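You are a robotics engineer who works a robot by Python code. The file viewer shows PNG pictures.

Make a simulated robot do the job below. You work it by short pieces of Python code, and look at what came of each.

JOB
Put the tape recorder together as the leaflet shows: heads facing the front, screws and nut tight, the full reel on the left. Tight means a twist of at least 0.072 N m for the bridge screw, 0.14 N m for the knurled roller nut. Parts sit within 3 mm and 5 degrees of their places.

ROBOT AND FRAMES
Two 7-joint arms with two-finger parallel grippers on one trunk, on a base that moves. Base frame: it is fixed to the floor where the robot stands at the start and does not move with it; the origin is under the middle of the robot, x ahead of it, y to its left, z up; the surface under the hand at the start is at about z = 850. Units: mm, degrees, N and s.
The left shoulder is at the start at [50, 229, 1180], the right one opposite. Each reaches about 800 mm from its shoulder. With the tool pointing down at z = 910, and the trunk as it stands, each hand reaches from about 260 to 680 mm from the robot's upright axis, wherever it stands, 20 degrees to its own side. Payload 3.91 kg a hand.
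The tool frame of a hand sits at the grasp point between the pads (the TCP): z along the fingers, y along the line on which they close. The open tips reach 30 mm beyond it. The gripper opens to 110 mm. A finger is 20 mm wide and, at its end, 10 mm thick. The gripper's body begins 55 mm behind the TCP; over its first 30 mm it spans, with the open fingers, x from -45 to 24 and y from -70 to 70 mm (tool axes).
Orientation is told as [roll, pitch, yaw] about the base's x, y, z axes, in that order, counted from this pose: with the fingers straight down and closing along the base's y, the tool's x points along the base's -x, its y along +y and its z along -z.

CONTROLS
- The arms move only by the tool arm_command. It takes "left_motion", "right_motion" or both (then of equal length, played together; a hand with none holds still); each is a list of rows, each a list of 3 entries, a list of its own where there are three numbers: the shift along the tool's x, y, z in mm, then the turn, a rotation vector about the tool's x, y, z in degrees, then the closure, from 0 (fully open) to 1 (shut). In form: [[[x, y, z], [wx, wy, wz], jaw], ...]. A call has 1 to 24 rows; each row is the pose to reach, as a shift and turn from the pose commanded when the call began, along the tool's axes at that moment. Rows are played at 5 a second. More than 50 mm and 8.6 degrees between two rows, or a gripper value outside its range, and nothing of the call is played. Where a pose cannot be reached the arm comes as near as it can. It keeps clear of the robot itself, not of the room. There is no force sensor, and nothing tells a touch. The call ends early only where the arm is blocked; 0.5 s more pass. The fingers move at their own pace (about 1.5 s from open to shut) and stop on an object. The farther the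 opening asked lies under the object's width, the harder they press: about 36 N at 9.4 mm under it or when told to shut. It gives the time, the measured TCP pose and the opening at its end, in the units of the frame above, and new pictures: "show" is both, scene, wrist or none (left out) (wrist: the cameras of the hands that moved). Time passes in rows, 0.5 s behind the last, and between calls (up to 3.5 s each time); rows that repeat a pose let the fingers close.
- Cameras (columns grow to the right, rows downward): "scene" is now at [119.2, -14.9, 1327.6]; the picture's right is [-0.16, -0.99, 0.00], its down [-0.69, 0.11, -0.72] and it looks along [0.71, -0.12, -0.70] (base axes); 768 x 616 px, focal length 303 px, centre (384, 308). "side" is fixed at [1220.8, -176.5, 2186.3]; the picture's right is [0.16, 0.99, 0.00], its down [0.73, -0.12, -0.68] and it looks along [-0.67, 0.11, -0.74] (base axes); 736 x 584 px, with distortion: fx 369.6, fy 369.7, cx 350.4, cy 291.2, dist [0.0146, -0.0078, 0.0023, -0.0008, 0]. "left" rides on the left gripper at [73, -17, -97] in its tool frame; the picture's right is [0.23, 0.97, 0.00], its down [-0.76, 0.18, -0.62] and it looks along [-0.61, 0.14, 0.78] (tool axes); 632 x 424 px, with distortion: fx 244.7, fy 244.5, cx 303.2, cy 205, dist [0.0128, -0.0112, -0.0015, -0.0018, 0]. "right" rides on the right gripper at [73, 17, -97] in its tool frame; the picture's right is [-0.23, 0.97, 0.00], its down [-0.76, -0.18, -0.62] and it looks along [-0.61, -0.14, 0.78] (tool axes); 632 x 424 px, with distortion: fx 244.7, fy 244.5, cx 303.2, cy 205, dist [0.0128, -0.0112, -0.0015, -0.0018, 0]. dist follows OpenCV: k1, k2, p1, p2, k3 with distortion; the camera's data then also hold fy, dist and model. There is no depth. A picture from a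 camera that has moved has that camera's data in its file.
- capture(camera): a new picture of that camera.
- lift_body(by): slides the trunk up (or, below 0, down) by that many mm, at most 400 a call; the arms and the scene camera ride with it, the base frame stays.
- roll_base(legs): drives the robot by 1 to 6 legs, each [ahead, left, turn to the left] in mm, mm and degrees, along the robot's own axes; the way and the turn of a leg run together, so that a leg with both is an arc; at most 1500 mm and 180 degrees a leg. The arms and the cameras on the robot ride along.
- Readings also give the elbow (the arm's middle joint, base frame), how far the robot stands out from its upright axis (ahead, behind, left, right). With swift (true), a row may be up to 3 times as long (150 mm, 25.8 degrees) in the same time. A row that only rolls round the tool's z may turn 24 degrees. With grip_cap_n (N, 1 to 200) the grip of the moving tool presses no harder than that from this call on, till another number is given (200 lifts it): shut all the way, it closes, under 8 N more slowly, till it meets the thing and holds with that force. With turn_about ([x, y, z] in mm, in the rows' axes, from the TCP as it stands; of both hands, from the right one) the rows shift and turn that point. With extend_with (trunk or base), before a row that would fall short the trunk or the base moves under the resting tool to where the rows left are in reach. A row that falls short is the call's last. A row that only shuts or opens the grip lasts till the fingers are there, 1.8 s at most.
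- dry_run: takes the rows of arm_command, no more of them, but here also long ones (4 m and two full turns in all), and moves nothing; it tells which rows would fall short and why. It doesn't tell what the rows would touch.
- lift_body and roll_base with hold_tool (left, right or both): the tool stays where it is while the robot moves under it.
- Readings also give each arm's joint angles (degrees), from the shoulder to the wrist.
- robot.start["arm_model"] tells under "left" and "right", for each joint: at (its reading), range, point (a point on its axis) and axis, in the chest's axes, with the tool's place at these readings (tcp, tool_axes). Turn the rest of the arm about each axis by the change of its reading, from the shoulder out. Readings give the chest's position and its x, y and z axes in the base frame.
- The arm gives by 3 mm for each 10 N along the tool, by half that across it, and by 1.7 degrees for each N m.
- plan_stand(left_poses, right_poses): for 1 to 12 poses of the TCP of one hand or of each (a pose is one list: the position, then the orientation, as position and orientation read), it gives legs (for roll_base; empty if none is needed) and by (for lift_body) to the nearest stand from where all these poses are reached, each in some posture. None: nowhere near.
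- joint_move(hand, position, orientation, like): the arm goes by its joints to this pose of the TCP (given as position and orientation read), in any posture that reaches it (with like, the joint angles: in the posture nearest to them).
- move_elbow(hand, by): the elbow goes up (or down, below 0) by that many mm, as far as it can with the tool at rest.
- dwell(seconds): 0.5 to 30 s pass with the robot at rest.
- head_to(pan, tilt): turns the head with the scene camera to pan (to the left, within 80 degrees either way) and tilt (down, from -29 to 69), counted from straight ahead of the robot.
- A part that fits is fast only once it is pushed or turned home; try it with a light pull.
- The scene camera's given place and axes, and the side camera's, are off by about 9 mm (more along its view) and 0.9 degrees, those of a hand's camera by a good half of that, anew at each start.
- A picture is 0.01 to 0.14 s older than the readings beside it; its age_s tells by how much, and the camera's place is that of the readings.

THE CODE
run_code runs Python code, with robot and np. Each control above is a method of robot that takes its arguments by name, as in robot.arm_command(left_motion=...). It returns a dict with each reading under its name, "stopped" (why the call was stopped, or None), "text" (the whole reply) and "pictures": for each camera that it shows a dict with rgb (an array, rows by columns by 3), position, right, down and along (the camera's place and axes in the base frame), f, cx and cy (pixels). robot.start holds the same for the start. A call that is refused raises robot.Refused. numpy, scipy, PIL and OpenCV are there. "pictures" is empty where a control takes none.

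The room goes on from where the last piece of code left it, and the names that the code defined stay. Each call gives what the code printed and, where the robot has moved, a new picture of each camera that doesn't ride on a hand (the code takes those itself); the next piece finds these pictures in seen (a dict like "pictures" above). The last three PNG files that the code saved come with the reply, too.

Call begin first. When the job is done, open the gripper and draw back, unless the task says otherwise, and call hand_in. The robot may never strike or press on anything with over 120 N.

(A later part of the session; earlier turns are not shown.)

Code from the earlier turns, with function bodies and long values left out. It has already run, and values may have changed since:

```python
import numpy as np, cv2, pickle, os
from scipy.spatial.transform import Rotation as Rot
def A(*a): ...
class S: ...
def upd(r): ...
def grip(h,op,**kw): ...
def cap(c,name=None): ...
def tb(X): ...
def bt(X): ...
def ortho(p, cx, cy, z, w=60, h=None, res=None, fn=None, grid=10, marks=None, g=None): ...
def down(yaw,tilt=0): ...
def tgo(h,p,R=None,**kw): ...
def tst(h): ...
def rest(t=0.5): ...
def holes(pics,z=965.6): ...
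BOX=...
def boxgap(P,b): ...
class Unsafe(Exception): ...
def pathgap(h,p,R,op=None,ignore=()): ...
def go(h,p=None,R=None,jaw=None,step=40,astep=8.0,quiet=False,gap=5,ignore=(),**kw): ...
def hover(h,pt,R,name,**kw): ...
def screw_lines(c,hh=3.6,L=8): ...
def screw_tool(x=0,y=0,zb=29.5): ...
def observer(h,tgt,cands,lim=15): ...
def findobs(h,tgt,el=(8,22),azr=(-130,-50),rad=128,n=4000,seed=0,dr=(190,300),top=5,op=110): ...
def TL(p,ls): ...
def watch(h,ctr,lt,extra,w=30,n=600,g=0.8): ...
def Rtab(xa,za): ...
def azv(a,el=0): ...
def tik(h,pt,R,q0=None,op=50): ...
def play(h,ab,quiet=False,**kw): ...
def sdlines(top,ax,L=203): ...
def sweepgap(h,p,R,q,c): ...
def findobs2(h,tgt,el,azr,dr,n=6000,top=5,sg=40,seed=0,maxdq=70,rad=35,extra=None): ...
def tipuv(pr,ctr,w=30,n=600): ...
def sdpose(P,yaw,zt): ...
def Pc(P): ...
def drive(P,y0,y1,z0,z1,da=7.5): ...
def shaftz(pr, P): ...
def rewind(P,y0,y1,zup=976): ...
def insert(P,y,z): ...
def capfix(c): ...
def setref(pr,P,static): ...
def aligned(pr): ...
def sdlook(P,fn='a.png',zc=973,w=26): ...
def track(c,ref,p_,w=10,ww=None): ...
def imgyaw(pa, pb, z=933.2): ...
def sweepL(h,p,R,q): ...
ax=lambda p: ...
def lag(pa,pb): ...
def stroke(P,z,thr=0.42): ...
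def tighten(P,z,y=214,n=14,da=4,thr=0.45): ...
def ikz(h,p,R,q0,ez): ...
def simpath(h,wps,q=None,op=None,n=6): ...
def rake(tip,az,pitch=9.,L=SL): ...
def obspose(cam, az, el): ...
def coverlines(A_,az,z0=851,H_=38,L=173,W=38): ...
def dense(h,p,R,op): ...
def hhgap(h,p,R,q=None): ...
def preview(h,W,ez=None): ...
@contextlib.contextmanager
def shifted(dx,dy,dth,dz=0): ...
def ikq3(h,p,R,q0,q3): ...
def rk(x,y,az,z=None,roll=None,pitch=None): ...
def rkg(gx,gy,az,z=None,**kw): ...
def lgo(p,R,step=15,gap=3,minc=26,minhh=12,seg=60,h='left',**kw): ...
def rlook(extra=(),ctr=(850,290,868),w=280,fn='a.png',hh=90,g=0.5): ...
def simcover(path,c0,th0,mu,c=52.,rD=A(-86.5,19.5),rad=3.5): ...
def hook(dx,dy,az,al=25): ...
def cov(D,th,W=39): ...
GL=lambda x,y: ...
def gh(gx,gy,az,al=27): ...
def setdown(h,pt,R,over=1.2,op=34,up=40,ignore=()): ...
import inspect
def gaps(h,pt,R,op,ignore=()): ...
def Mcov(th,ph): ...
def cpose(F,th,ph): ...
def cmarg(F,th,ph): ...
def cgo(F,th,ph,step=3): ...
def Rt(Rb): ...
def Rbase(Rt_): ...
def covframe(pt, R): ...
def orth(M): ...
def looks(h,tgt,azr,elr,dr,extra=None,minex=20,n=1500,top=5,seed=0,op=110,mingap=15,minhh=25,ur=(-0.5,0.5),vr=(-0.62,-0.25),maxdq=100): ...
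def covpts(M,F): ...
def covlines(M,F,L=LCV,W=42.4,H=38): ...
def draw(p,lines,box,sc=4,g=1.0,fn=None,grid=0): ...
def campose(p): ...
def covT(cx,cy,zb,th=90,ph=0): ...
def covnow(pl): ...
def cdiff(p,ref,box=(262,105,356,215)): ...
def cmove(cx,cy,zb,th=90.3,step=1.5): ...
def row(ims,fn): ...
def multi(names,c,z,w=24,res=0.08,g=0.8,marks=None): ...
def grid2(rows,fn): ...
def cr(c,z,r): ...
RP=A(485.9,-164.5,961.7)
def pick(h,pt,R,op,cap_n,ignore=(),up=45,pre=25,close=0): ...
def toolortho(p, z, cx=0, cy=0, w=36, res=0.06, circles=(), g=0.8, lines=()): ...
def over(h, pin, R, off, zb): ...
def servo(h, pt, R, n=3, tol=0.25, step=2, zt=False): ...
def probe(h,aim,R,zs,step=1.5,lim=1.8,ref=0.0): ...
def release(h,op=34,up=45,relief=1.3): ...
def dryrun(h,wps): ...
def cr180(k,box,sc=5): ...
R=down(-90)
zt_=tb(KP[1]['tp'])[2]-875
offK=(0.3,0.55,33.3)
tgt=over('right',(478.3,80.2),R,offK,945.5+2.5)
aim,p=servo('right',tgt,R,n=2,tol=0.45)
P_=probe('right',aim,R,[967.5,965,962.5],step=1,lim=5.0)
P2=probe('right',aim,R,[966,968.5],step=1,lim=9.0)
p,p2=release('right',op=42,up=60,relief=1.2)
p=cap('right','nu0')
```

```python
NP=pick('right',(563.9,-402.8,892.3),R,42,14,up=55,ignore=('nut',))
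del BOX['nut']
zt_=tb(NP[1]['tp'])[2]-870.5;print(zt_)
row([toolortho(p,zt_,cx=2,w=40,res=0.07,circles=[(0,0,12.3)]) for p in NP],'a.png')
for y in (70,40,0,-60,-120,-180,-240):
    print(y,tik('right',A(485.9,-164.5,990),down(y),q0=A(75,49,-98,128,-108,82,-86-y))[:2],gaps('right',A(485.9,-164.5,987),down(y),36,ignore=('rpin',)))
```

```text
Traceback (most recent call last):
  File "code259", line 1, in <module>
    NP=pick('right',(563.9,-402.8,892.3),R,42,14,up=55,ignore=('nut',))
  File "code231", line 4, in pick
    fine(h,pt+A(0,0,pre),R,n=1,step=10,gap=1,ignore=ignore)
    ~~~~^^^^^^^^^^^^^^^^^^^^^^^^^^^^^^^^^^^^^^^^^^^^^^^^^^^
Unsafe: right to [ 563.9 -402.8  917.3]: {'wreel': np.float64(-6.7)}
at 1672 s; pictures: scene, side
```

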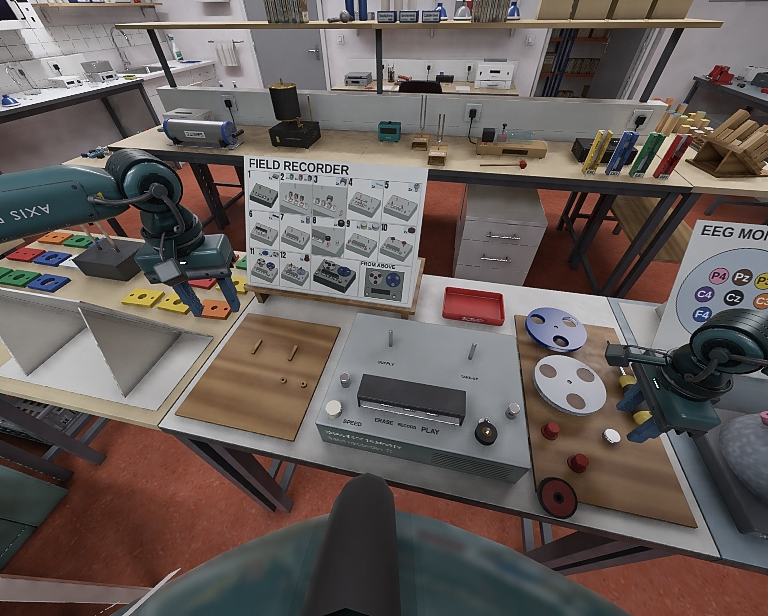

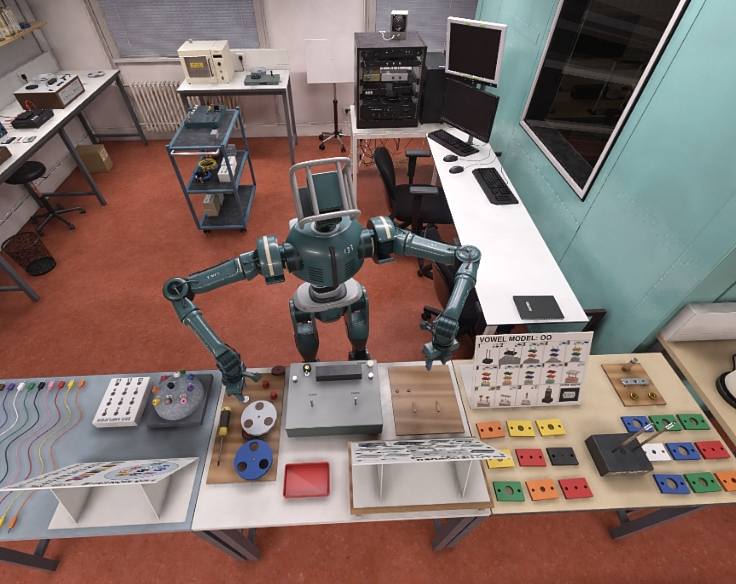

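```python
R=down(-140)
NP=pick('right',(563.9,-402.8,892.3),R,42,14,up=55,ignore=('nut','wreel'))
del BOX['nut']
zt_=tb(NP[1]['tp'])[2]-870.5;print(zt_)
row([toolortho(p,zt_,cx=2,w=40,res=0.07,circles=[(0,0,12.3)]) for p in NP],'a.png')
for y in (70,40,0,-60,-120,-180,-240):
    print(y,tik('right',A(485.9,-164.5,990),down(y),q0=A(75,49,-98,128,-108,82,-86-y))[:2],gaps('right',A(485.9,-164.5,987),down(y),36,ignore=('rpin',)))
```

```text
fine err [ 0.33  0.15 -0.55] [ 0.1  -0.14 -0.01] 
 fine err [-0.56  0.34  1.63] [ 0.09 -0.14 -0.03] 
at [ 562.8 -402.5  891.3]
op 24.7 [ 564.  -402.5  891.6]
op 24.7
21.09118863497463
70 (array([  76.,   50.,  -97.,  129., -108.,   82., -156.]), np.float64(0.0)) {'deck': 23.7, 'pinGR': 21.7, 'capst': 2.0, 'roller': 3.5}
40 (array([  76.,   50.,  -97.,  129., -108.,   82., -126.]), np.float64(0.0)) {'deck': 23.7, 'bridge': 20.1, 'pinGR': 23.1, 'capst': 2.0, 'roller': 3.5}
0 (array([  76.,   50.,  -97.,  129., -108.,   82.,  -86.]), np.float64(0.0)) {'deck': 23.7, 'bridge': 5.1, 'capst': 9.9, 'roller': 4.0}
-60 (array([  76.,   50.,  -97.,  129., -108.,   82.,  -26.]), np.float64(0.0)) {'deck': 23.7, 'bridge': 11.0, 'capst': 2.0, 'roller': 3.5}
-120 (array([  76.,   50.,  -97.,  129., -108.,   82.,   34.]), np.float64(0.0)) {'deck': 23.7, 'pinGR': 22.3, 'capst': 2.0, 'roller': 3.5}
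-180 (array([  76.,   50.,  -97.,  129., -108.,   82.,   94.]), np.float64(0.0)) {'deck': 23.7, 'bridge': 5.1, 'capst': 9.9, 'roller': 4.0}
-240 (array([  76.,   50.,  -97.,  129., -108.,   82.,  154.]), np.float64(0.0)) {'deck': 23.7, 'bridge': 11.0, 'capst': 2.0, 'roller': 3.5}
at 1684 s; pictures: scene, side, a.png
```

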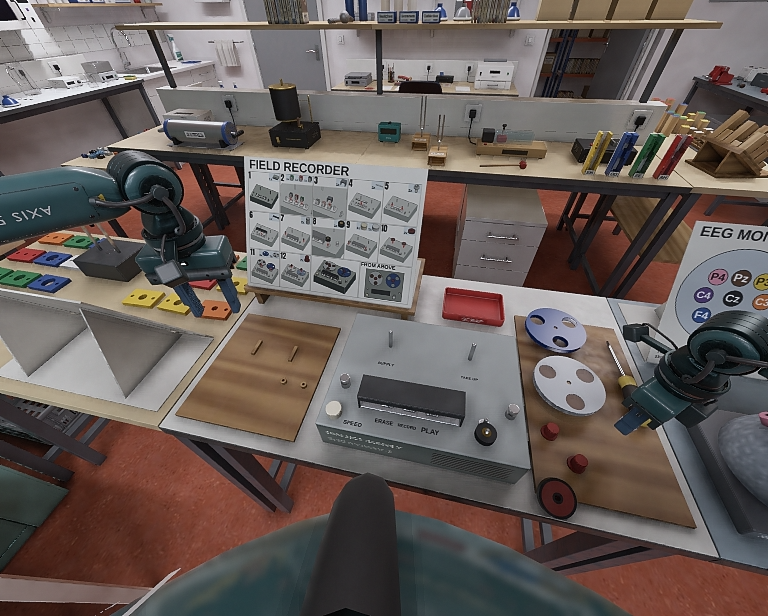

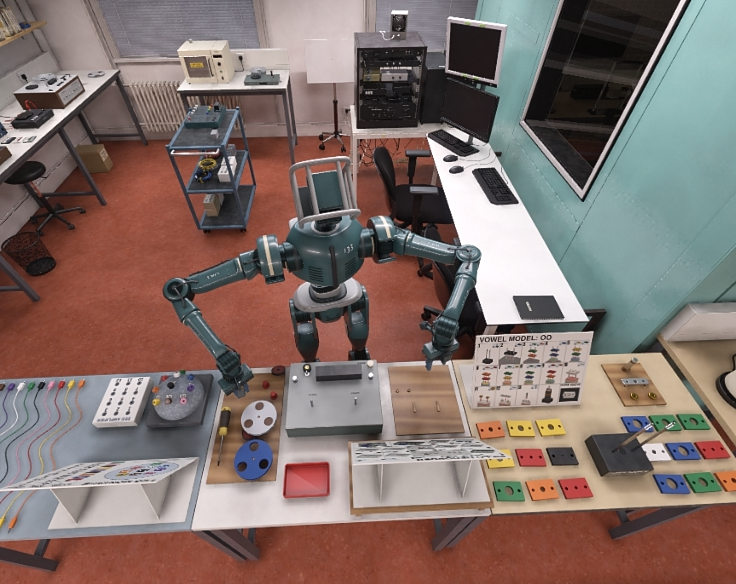

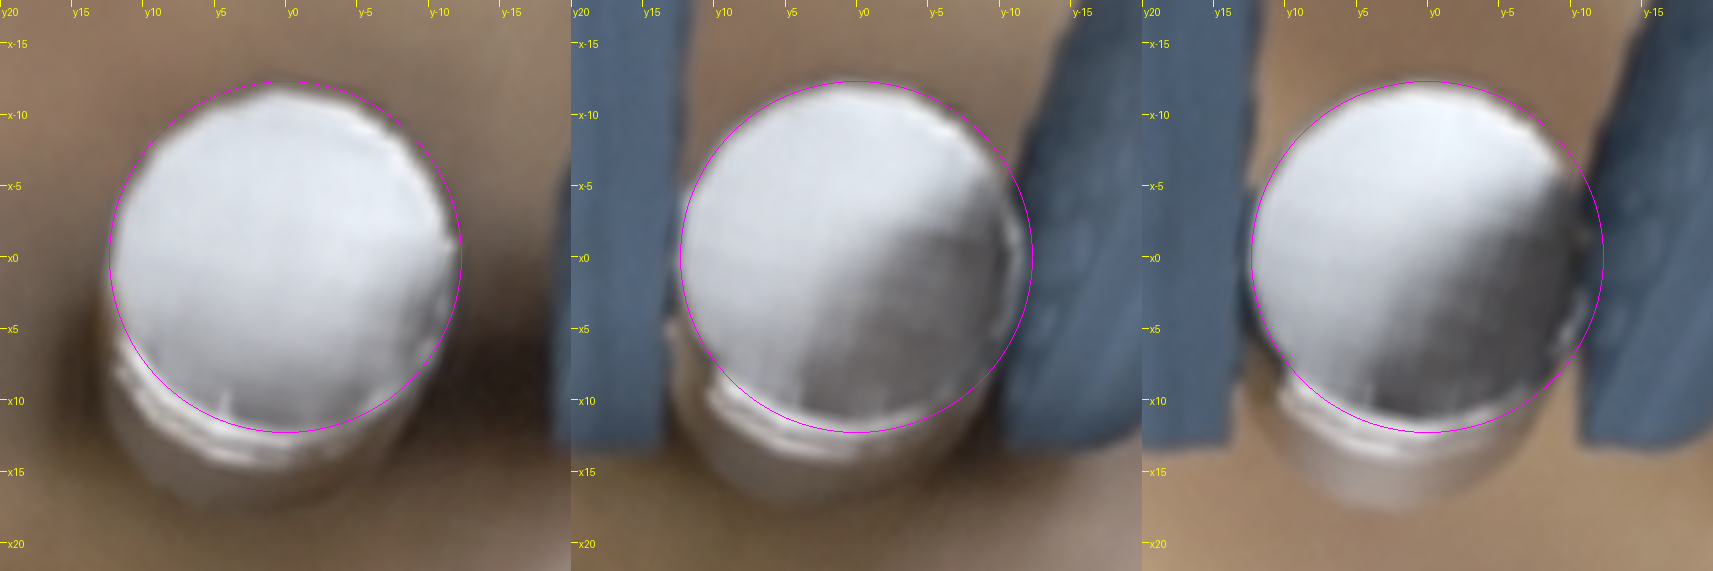

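```python
offN=(0.2,0.5,33.6)
lgo(bt(A(560,-390,1035)),R,step=20,h='right')
lgo(bt(A(520,-200,1040)),down(-90),step=25,h='right')
lgo(bt(A(486,-164.5,1035)),down(-20),step=25,h='right')
R=down(60)
lgo(bt(A(486,-164.5,1030)),R,step=25,h='right');rest();tst('right')
p=cap('right','nu_h');print(tb(p['tp']))
row([toolortho(p,21.1,w=40,res=0.08,circles=[(0.2,0.5,12.3)]),multi([p],RP,961.7,w=30,res=0.06,marks=[cr(RP,961.7,2.6)])[0]],'b.png')
```

```text
right table p [ 487.55 -164.39 1031.6 ] aim [ 486.  -164.5 1030. ] yaw 59.8 rp [-0.1  0.1] op 24.7 q [  78   50  -92  132 -103   87 -145] elb [ 492. -464. 1244.]
[ 487.26 -164.3  1031.47]
at 1700 s; pictures: scene, side, b.png
```

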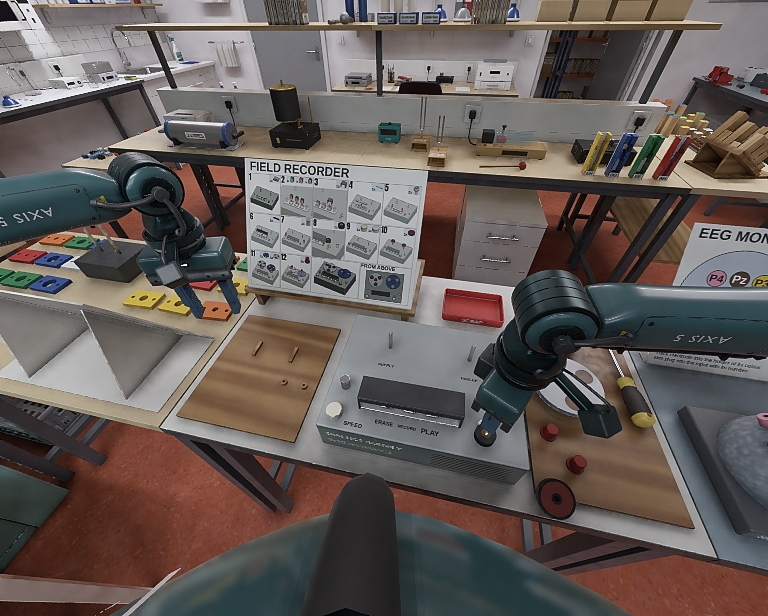

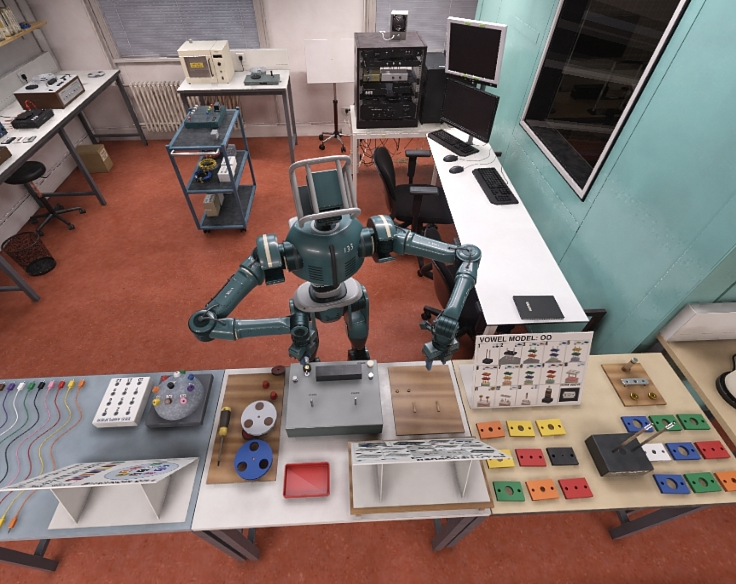

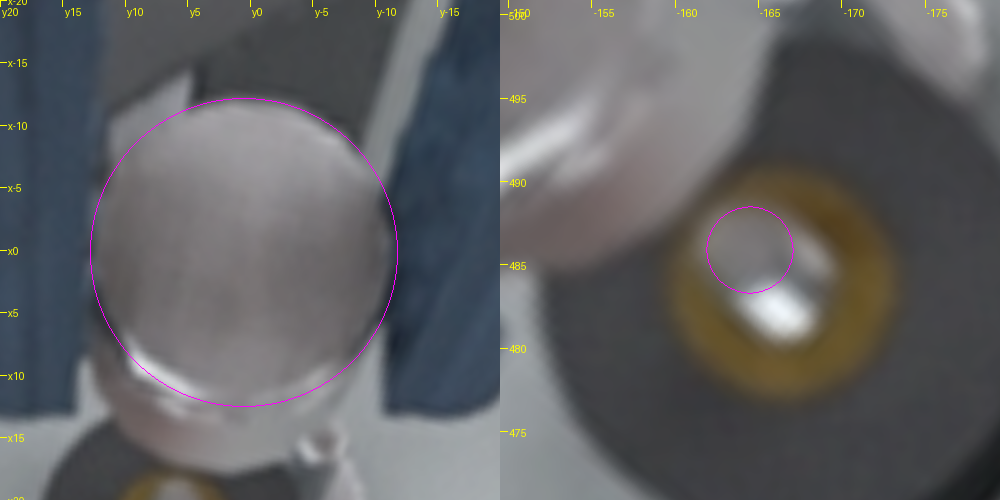

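```python
tgt=A(486.5,-164.05,998)
tgo('right',tgt+A(0,0,8),R,step=5,quiet=True,gap=None)
aim,p=servo('right',tgt,R,n=2,tol=0.4)
P_=probe('right',aim,R,[994.5,992.5,990.5,988.5],step=1,lim=2.0)
row([toolortho(q,21.1,cx=3,w=40,res=0.125,circles=[(0.2,0.5,12.3)]) for q in [p]+P_],'a.png')
```

```text
servo [-0.26  0.56  0.48] aim off [-0.49  0.45  0.  ]
 z 994.5 meas [ 486.28 -163.31  996.05] dz 1.55 op 24.7
 z 992.5 meas [ 485.81 -164.25  994.85] dz 2.35 op 24.7
at 1707 s; pictures: scene, side, a.png
```

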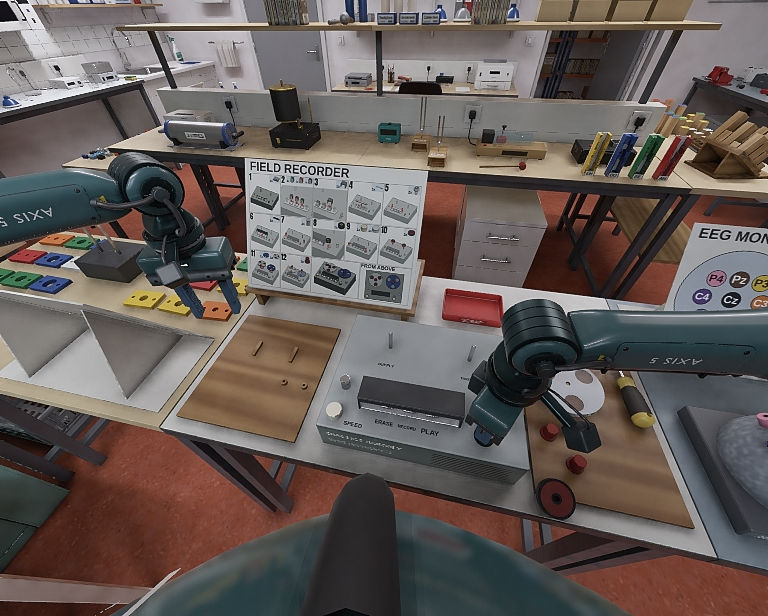

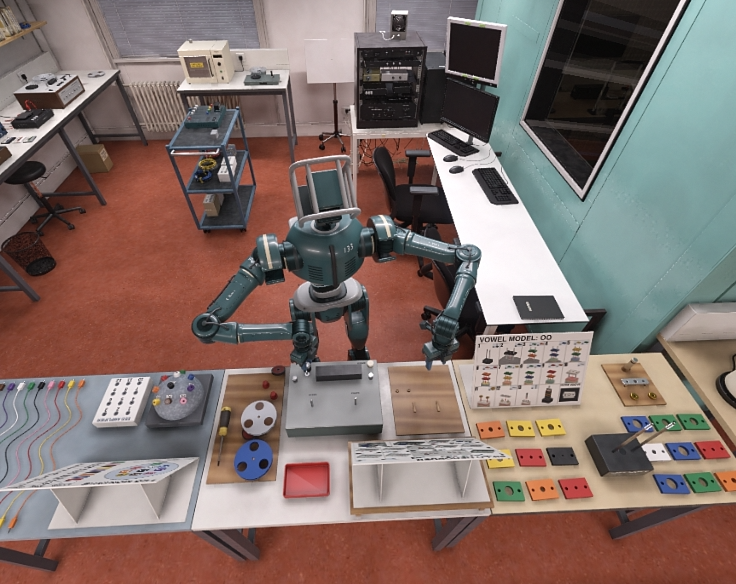

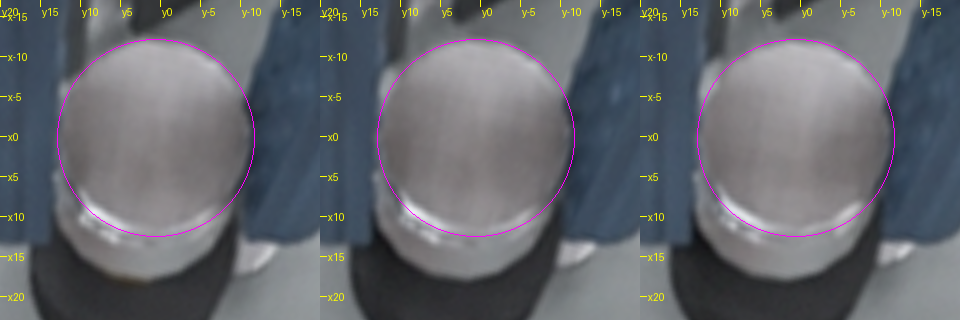

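```python
NPX=A(485.8,-164.5)
P_=probe('right',NPX,R,[993.0],step=1,lim=9)
def turn(h,P,y0,y1,z0,z1,da=10,**kw):
    n=int(np.ceil(abs(y1-y0)/da));p0,R0=S.cp[h].copy(),S.cR[h].copy()
    for s in range(0,n,24):
        p0,R0=S.cp[h].copy(),S.cR[h].copy();e=min(n,s+24)
        # go() takes the short way, so split in parts under 170 degrees
    k=int(np.ceil(abs(y1-y0)/120))
    for i in range(1,k+1):
        tgo(h,A(P[0],P[1],z0+(z1-z0)*i/k),down(y0+(y1-y0)*i/k),astep=8,step=5,quiet=True,gap=None,**kw)
    rest();p=cap(h);m=tb(p['tp']);Rm=Rt(p['tR']);w=Rot.from_matrix(Rm@Rt(down(y1)).T).as_rotvec(degrees=True)
    print('yaw',y1,'meas',np.round(m,2),'dz',round(m[2]-z1,2),'rot err',np.round(w,2),'op',p['op'],S.last.get('stopped'));return p
Q=[P_[0]]
for y0,y1 in((60,20),(20,-20),(-20,-60)):
    Q.append(turn('right',NPX,y0,y1,993,993))
row([toolortho(q,21.1,cx=3,w=40,res=0.1,circles=[(0.2,0.5,12.3)]) for q in Q],'a.png')
```

```text
z 993.0 meas [ 486.07 -163.99  993.87] dz 0.87 op 24.7
yaw 20 meas [ 486.05 -164.22  993.33] dz 0.33 rot err [-0.21  0.08 -0.02] op 24.7 None
yaw -20 meas [ 486.79 -164.25  993.94] dz 0.94 rot err [-0.12  0.14  0.14] op 24.7 None
yaw -60 meas [ 486.26 -164.76  994.  ] dz 1.0 rot err [0.01 0.35 0.21] op 24.7 None
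at 1712 s; pictures: scene, side, a.png
```

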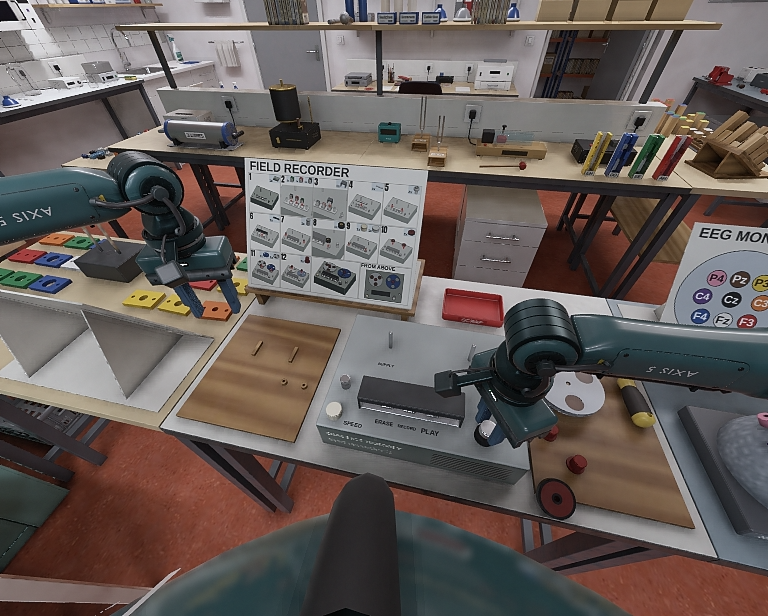

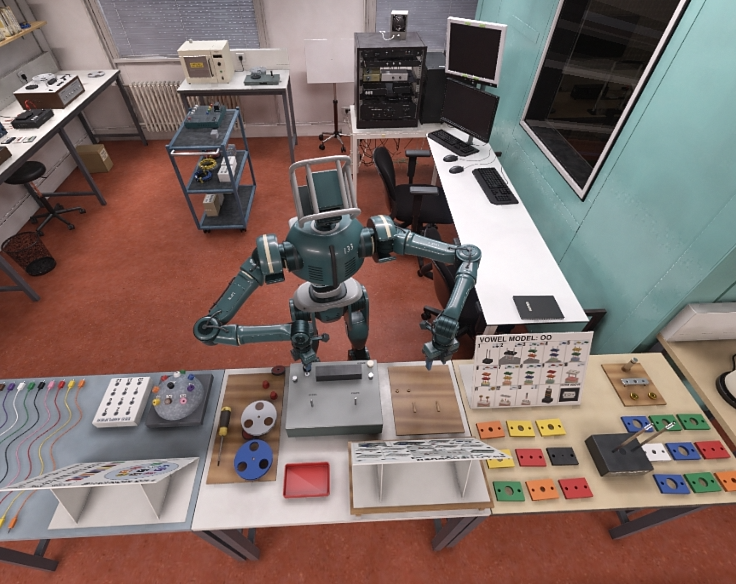

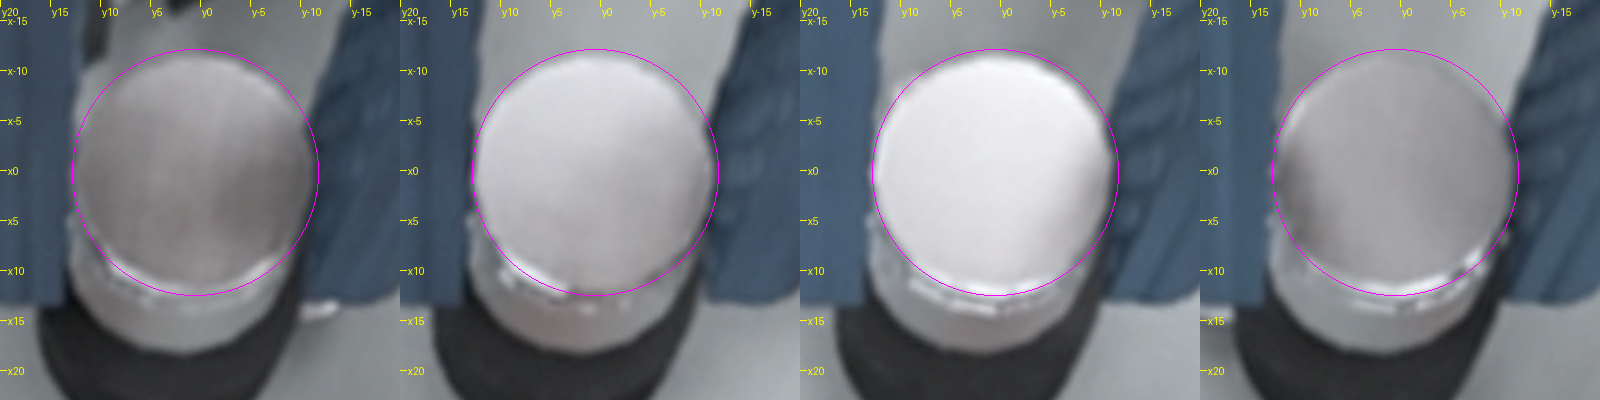

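```python
R=down(-60)
P_=probe('right',NPX,R,[991.5,990,988.5],step=1,lim=2.2)
row([toolortho(q,21.1,cx=3,w=40,res=0.1,circles=[(0.2,0.5,12.3)]) for q in P_],'a.png')
```

```text
z 991.5 meas [ 485.77 -164.93  992.47] dz 0.97 op 24.7
 z 990 meas [ 485.91 -165.13  992.47] dz 2.47 op 24.7
at 1715 s; pictures: scene, side, a.png
```

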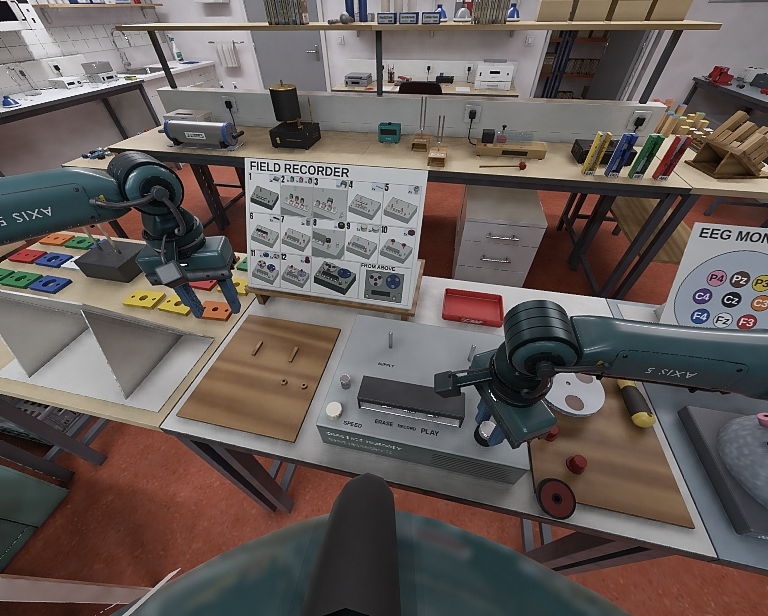

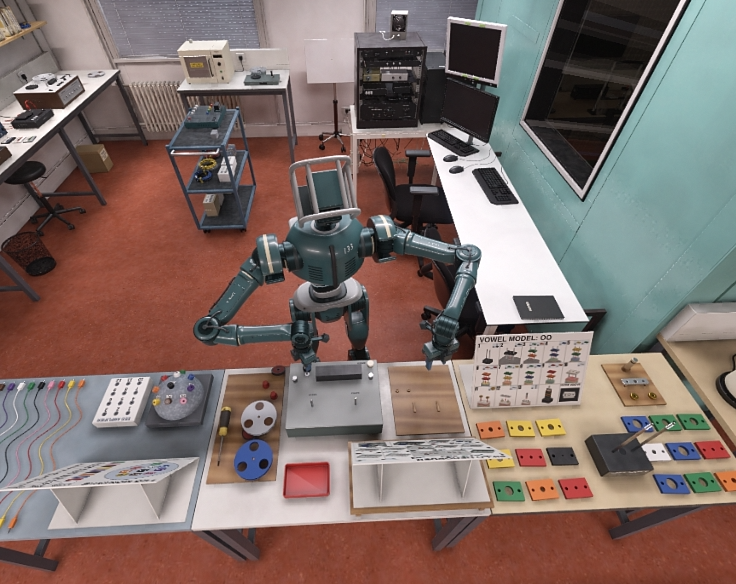

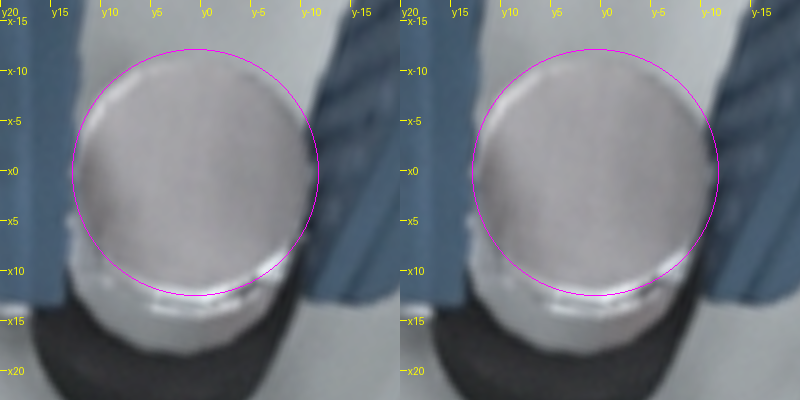

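```python
NPX=A(485.9,-164.6)
Q=[]
for y0,y1 in((-60,-120),(-120,-180),(-180,-240)):
    Q.append(turn('right',NPX,y0,y1,990.2,990.2))
row([toolortho(q,21.1,cx=3,w=40,res=0.1,circles=[(0.2,0.5,12.3)]) for q in Q],'a.png');tst('right')
```

```text
yaw -120 meas [ 485.79 -164.32  992.08] dz 1.88 rot err [0.07 0.33 0.05] op 24.6 None
yaw -180 meas [ 485.75 -164.19  992.13] dz 1.93 rot err [-0.01  0.3  -0.27] op 24.6 None
yaw -240 meas [ 485.88 -164.54  991.47] dz 1.27 rot err [-0.16  0.08 -0.  ] op 24.4 None
right table p [ 485.28 -163.97  991.9 ] aim [ 485.9 -164.6  990.2] yaw 120.1 rp [0.1 0.2] op 24.4 q [  46   46  -65  129 -118  101  146] elb [ 450. -457. 1136.]
at 1720 s; pictures: scene, side, a.png
```

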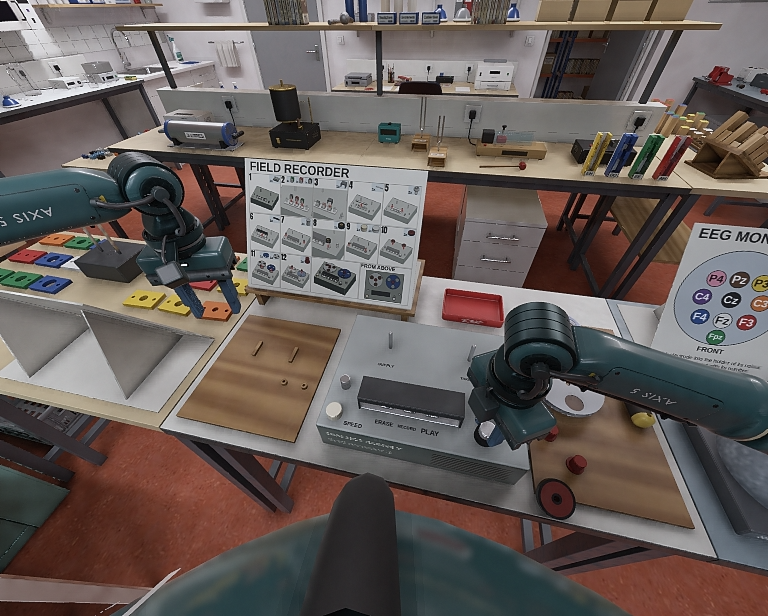

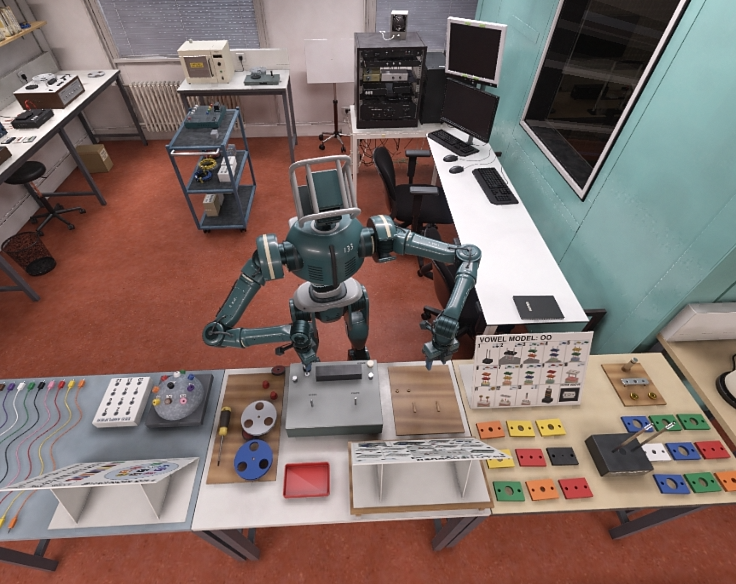

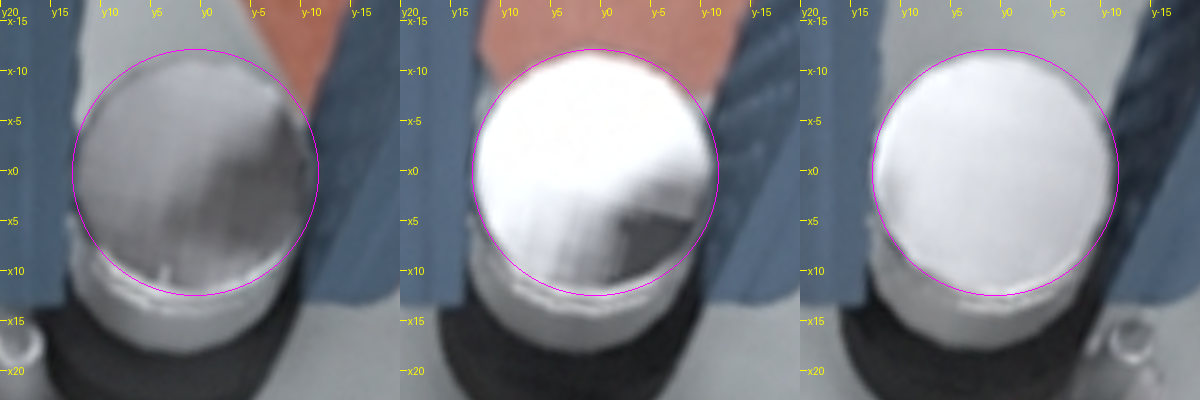

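```python
tgo('right',A(NPX[0],NPX[1],991),down(-240),step=2,quiet=True,gap=None)
grip('right',35,quiet=True);rest()
p=turn('right',NPX,-240,-180,991,991)
upd(robot.move_elbow(hand='right',by=80));tst('right')
p=turn('right',NPX,-180,45,991,991);NH=[p];tst('right')
def nutview(p,z=None): return ortho(p,485.9,-164.5,z or 965.5,w=44,res=0.08,grid=5,g=0.8,marks=[cr((485.9,-164.5),z or 965.5,12.3)])
row([nutview(p,970),draw(p,[],(240,100,370,230),sc=4,g=0.8)],'a.png')
```

```text
yaw -180 meas [ 487.11 -163.76  991.48] dz 0.48 rot err [-0.25  0.19 -0.02] op 35.2 None
right table p [ 486.91 -164.88  992.4 ] aim [ 485.9 -164.6  991. ] yaw 180.0 rp [ 0.3 -0.2] op 35.2 q [  77   49  -99  129 -108   82   95] elb [ 495. -460. 1232.]
yaw 45 meas [ 486.51 -164.85  992.04] dz 1.04 rot err [ 0.12  0.26 -0.05] op 35.2 None
right table p [ 486.3  -164.85  992.2 ] aim [ 485.9 -164.6  991. ] yaw 45.0 rp [0.2 0.1] op 35.2 q [  94   46 -116  129 -103   70 -127] elb [ 505. -445. 1287.]
at 1728 s; pictures: scene, side, a.png
```

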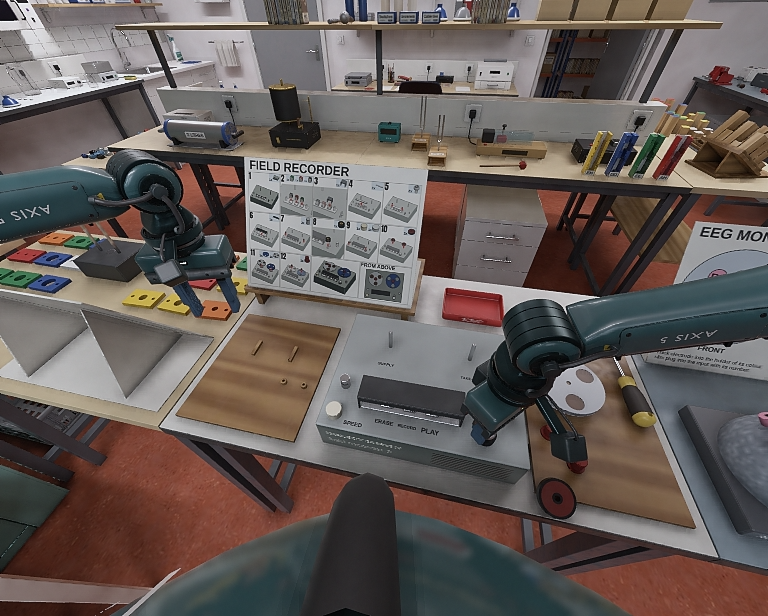

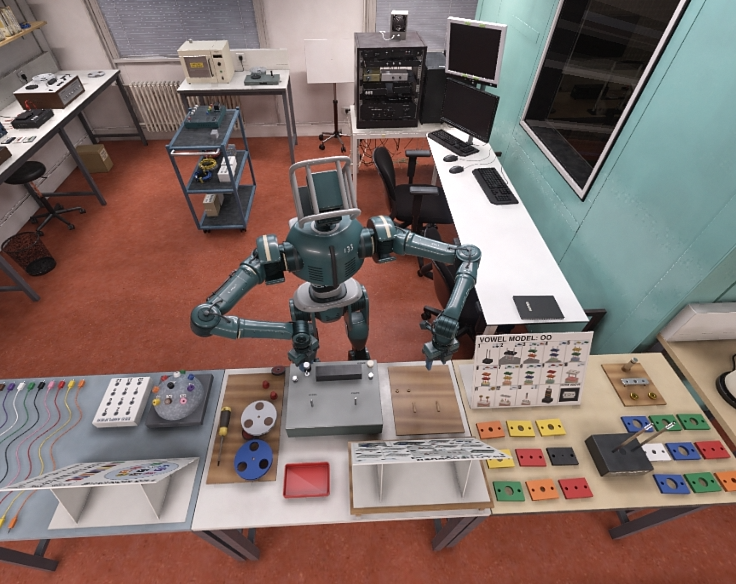

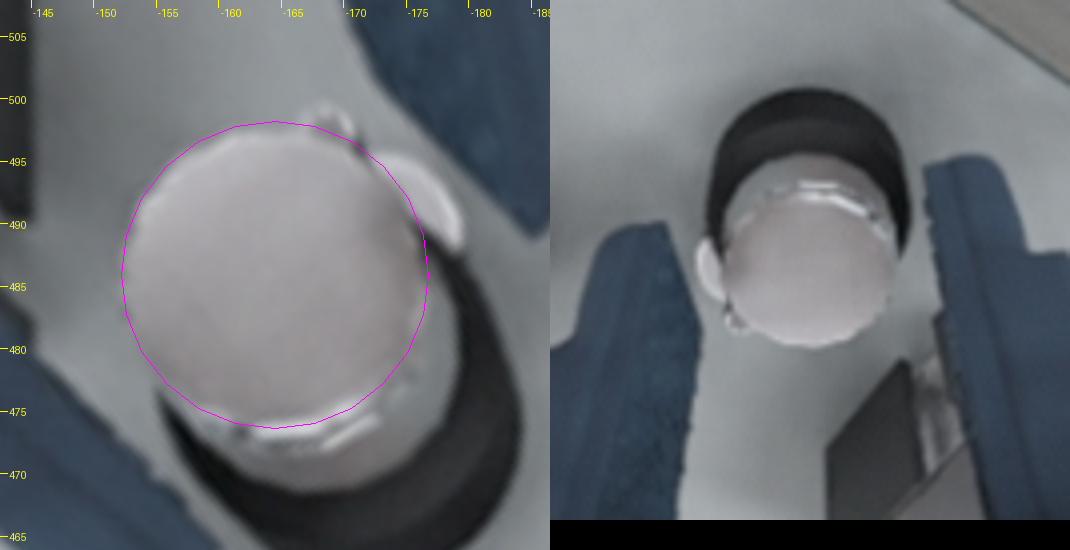

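```python
def nstroke(z,cap_n=14,dz=0.9,ys=(45,-20,-85,-150,-215)):
    tgo('right',A(NPX[0],NPX[1],z),down(ys[0]),step=2,quiet=True,gap=None)
    grip('right',0,grip_cap_n=cap_n,quiet=True);rest();p=cap('right');print('gripped',np.round(tb(p['tp']),2),p['op'],S.op['right']);Q=[p]
    n=len(ys)-1
    for i in range(n): Q.append(turn('right',NPX,ys[i],ys[i+1],z-0.5-dz*i/n,z-0.5-dz*(i+1)/n))
    grip('right',35,quiet=True);rest()
    p=turn('right',NPX,ys[-1],45,max(z-0.5-dz,988),991);NH.append(p)
    return Q
Q1=nstroke(990.5);Q2=nstroke(989.7);tst('right')
row([nutview(p,970) for p in NH],'a.png')
row([toolortho(q,21.1,cx=3,w=40,res=0.125,circles=[(0.2,0.5,12.3)]) for q in Q2],'b.png')
```

```text
gripped [ 486.15 -164.94  991.33] 24.4 24.4
yaw -20 meas [ 486.11 -165.02  991.38] dz 1.61 rot err [ 0.12  0.16 -0.37] op 24.4 None
yaw -85 meas [ 486.06 -164.93  991.06] dz 1.51 rot err [-0.15  0.03 -0.34] op 24.4 None
yaw -150 meas [ 485.72 -164.31  990.57] dz 1.24 rot err [-0.2   0.19 -0.28] op 24.4 None
yaw -215 meas [ 485.93 -164.61  990.3 ] dz 1.2 rot err [-0.15  0.18 -0.09] op 24.4 None
yaw 45 meas [ 486.5  -165.5   991.47] dz 0.47 rot err [-0.07  0.06 -0.06] op 35.4 None
gripped [ 486.34 -165.17  990.78] 24.2 24.2
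yaw -20 meas [ 485.81 -164.91  990.72] dz 1.75 rot err [ 0.14  0.18 -0.32] op 24.2 None
yaw -85 meas [ 485.45 -165.28  990.25] dz 1.5 rot err [ 0.22  0.34 -0.22] op 24.2 None
yaw -150 meas [ 486.18 -164.61  990.07] dz 1.55 rot err [-0.1   0.3  -0.16] op 24.2 None
yaw -215 meas [ 486.42 -164.12  990.39] dz 2.09 rot err [ 0.02  0.3  -0.12] op 24.2 None
yaw 45 meas [ 486.83 -165.26  991.69] dz 0.69 rot err [-0.18  0.13 -0.05] op 35.3 None
right table p [ 486.16 -164.57  991.8 ] aim [ 485.9 -164.6  991. ] yaw 44.9 rp [-0.1  0.2] op 35.3 q [  91   46 -114  129 -105   72 -127] elb [ 505. -446. 1281.]
at 1773 s; pictures: scene, side, a.png, b.png
```

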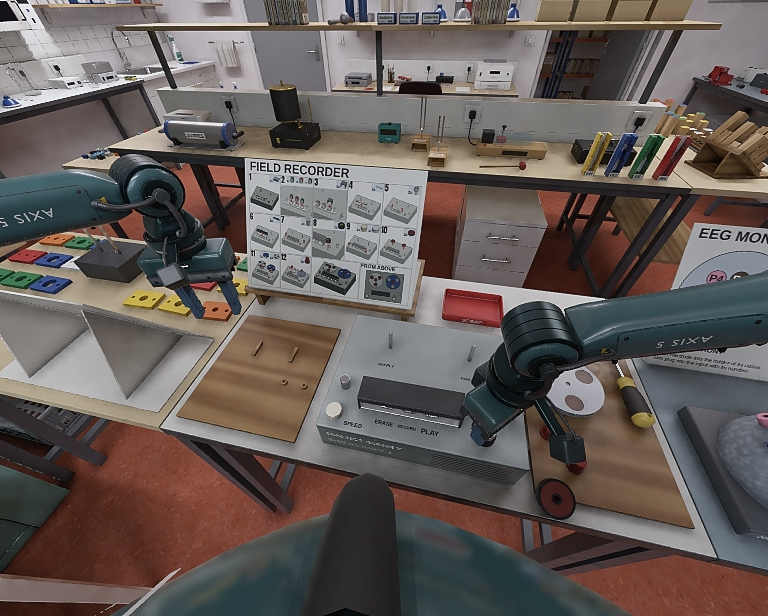

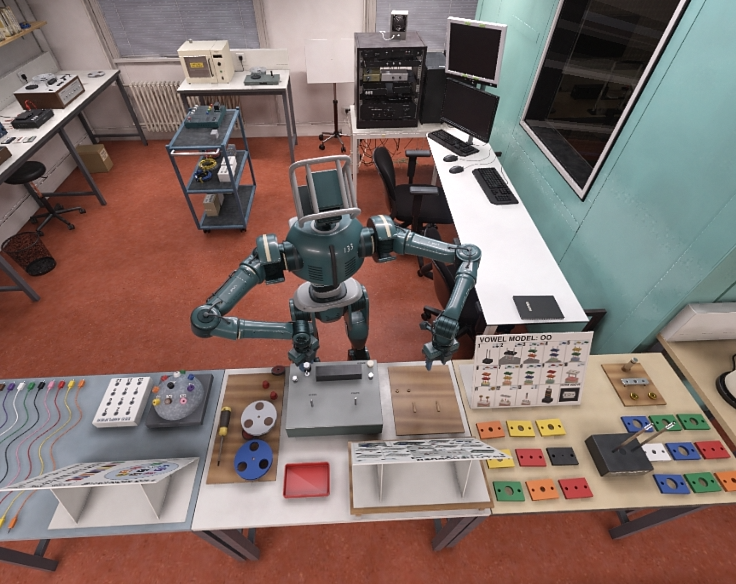

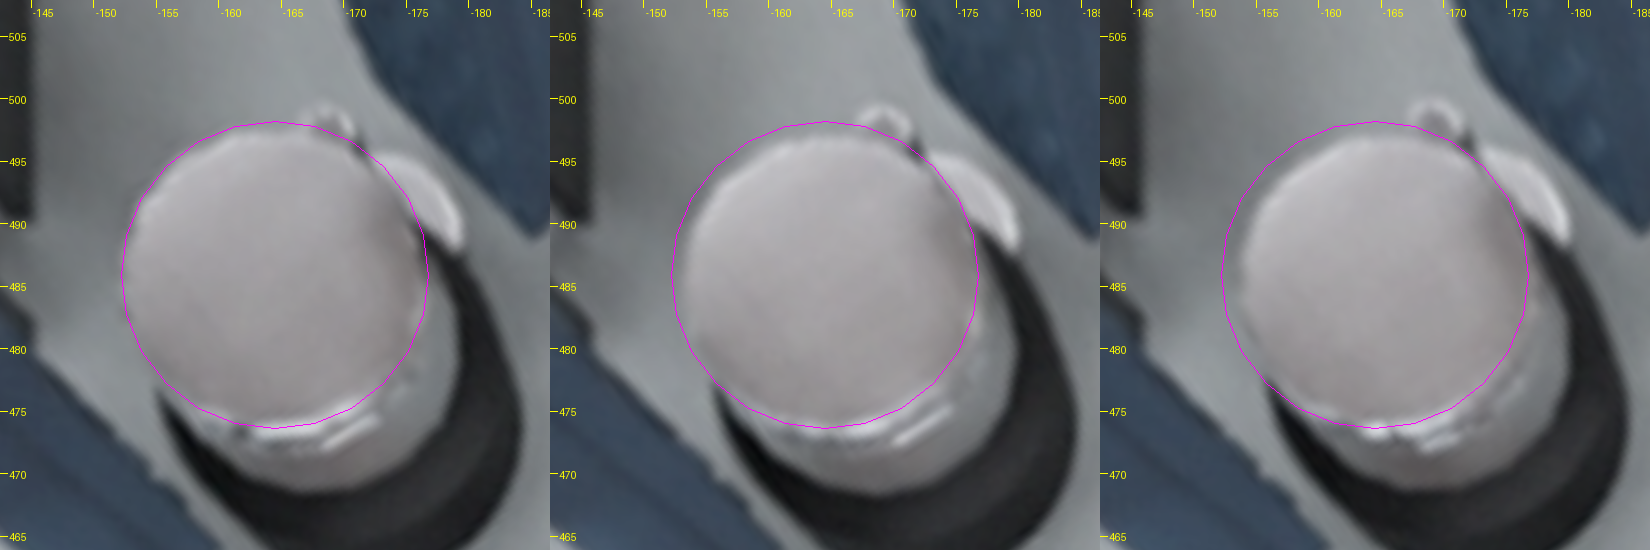

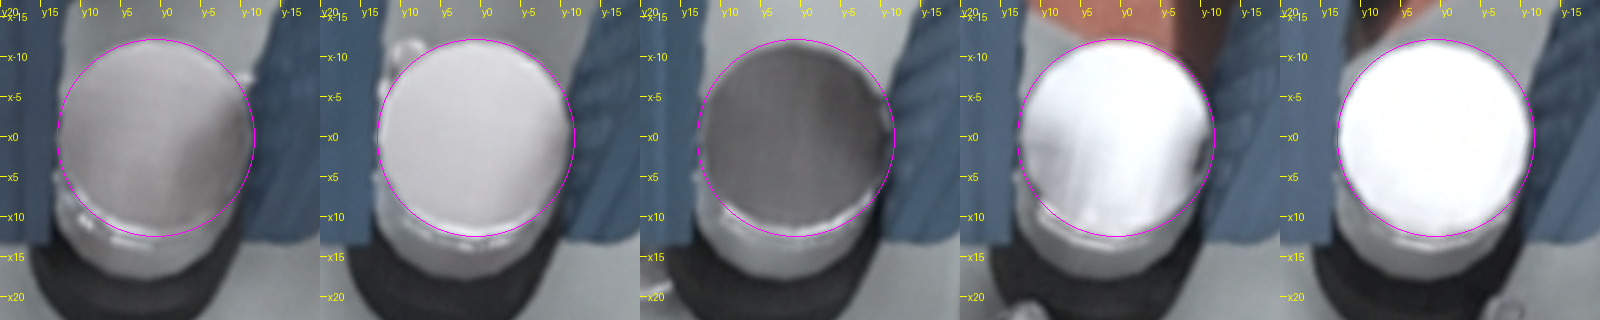

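```python
QQ=[]
for z in (989,988.5,988): QQ.append(nstroke(z,dz=0.5,ys=(45,-85,-215)))
row([nutview(p,967) for p in NH[-3:]],'a.png')
grid2([[toolortho(q,22,cx=5,w=36,res=0.1,circles=[]) for q in Q] for Q in QQ],'b.png')
```

```text
gripped [ 486.54 -164.58  989.82] 24.2 24.2
yaw -85 meas [ 486.39 -164.62  989.58] dz 1.33 rot err [-0.06 -0.08 -0.05] op 24.2 None
yaw -215 meas [ 486.24 -164.23  989.38] dz 1.38 rot err [-0.1   0.04 -0.03] op 24.2 None
yaw 45 meas [ 486.54 -165.41  991.89] dz 0.89 rot err [-0.13  0.02  0.1 ] op 34.9 None
gripped [ 486.6  -164.79  989.37] 24.1 24.1
yaw -85 meas [ 486.15 -164.55  988.95] dz 1.2 rot err [ 0.12 -0.01  0.22] op 24.1 None
yaw -215 meas [ 485.71 -164.4   988.36] dz 0.86 rot err [-0.    0.09 -0.13] op 24.1 None
yaw 45 meas [ 486.14 -165.1   992.55] dz 1.55 rot err [-0.25  0.29  0.15] op 35.1 None
gripped [ 486.15 -165.55  989.86] 24.2 24.2
yaw -85 meas [ 485.3  -164.51  988.95] dz 1.7 rot err [-0.15  0.08 -0.26] op 24.2 None
yaw -215 meas [ 485.84 -164.53  988.78] dz 1.78 rot err [-0.15  0.05  0.11] op 24.2 None
yaw 45 meas [ 486.24 -165.09  992.42] dz 1.42 rot err [-0.01  0.08  0.16] op 35.1 None
at 1837 s; pictures: scene, side, a.png, b.png
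```

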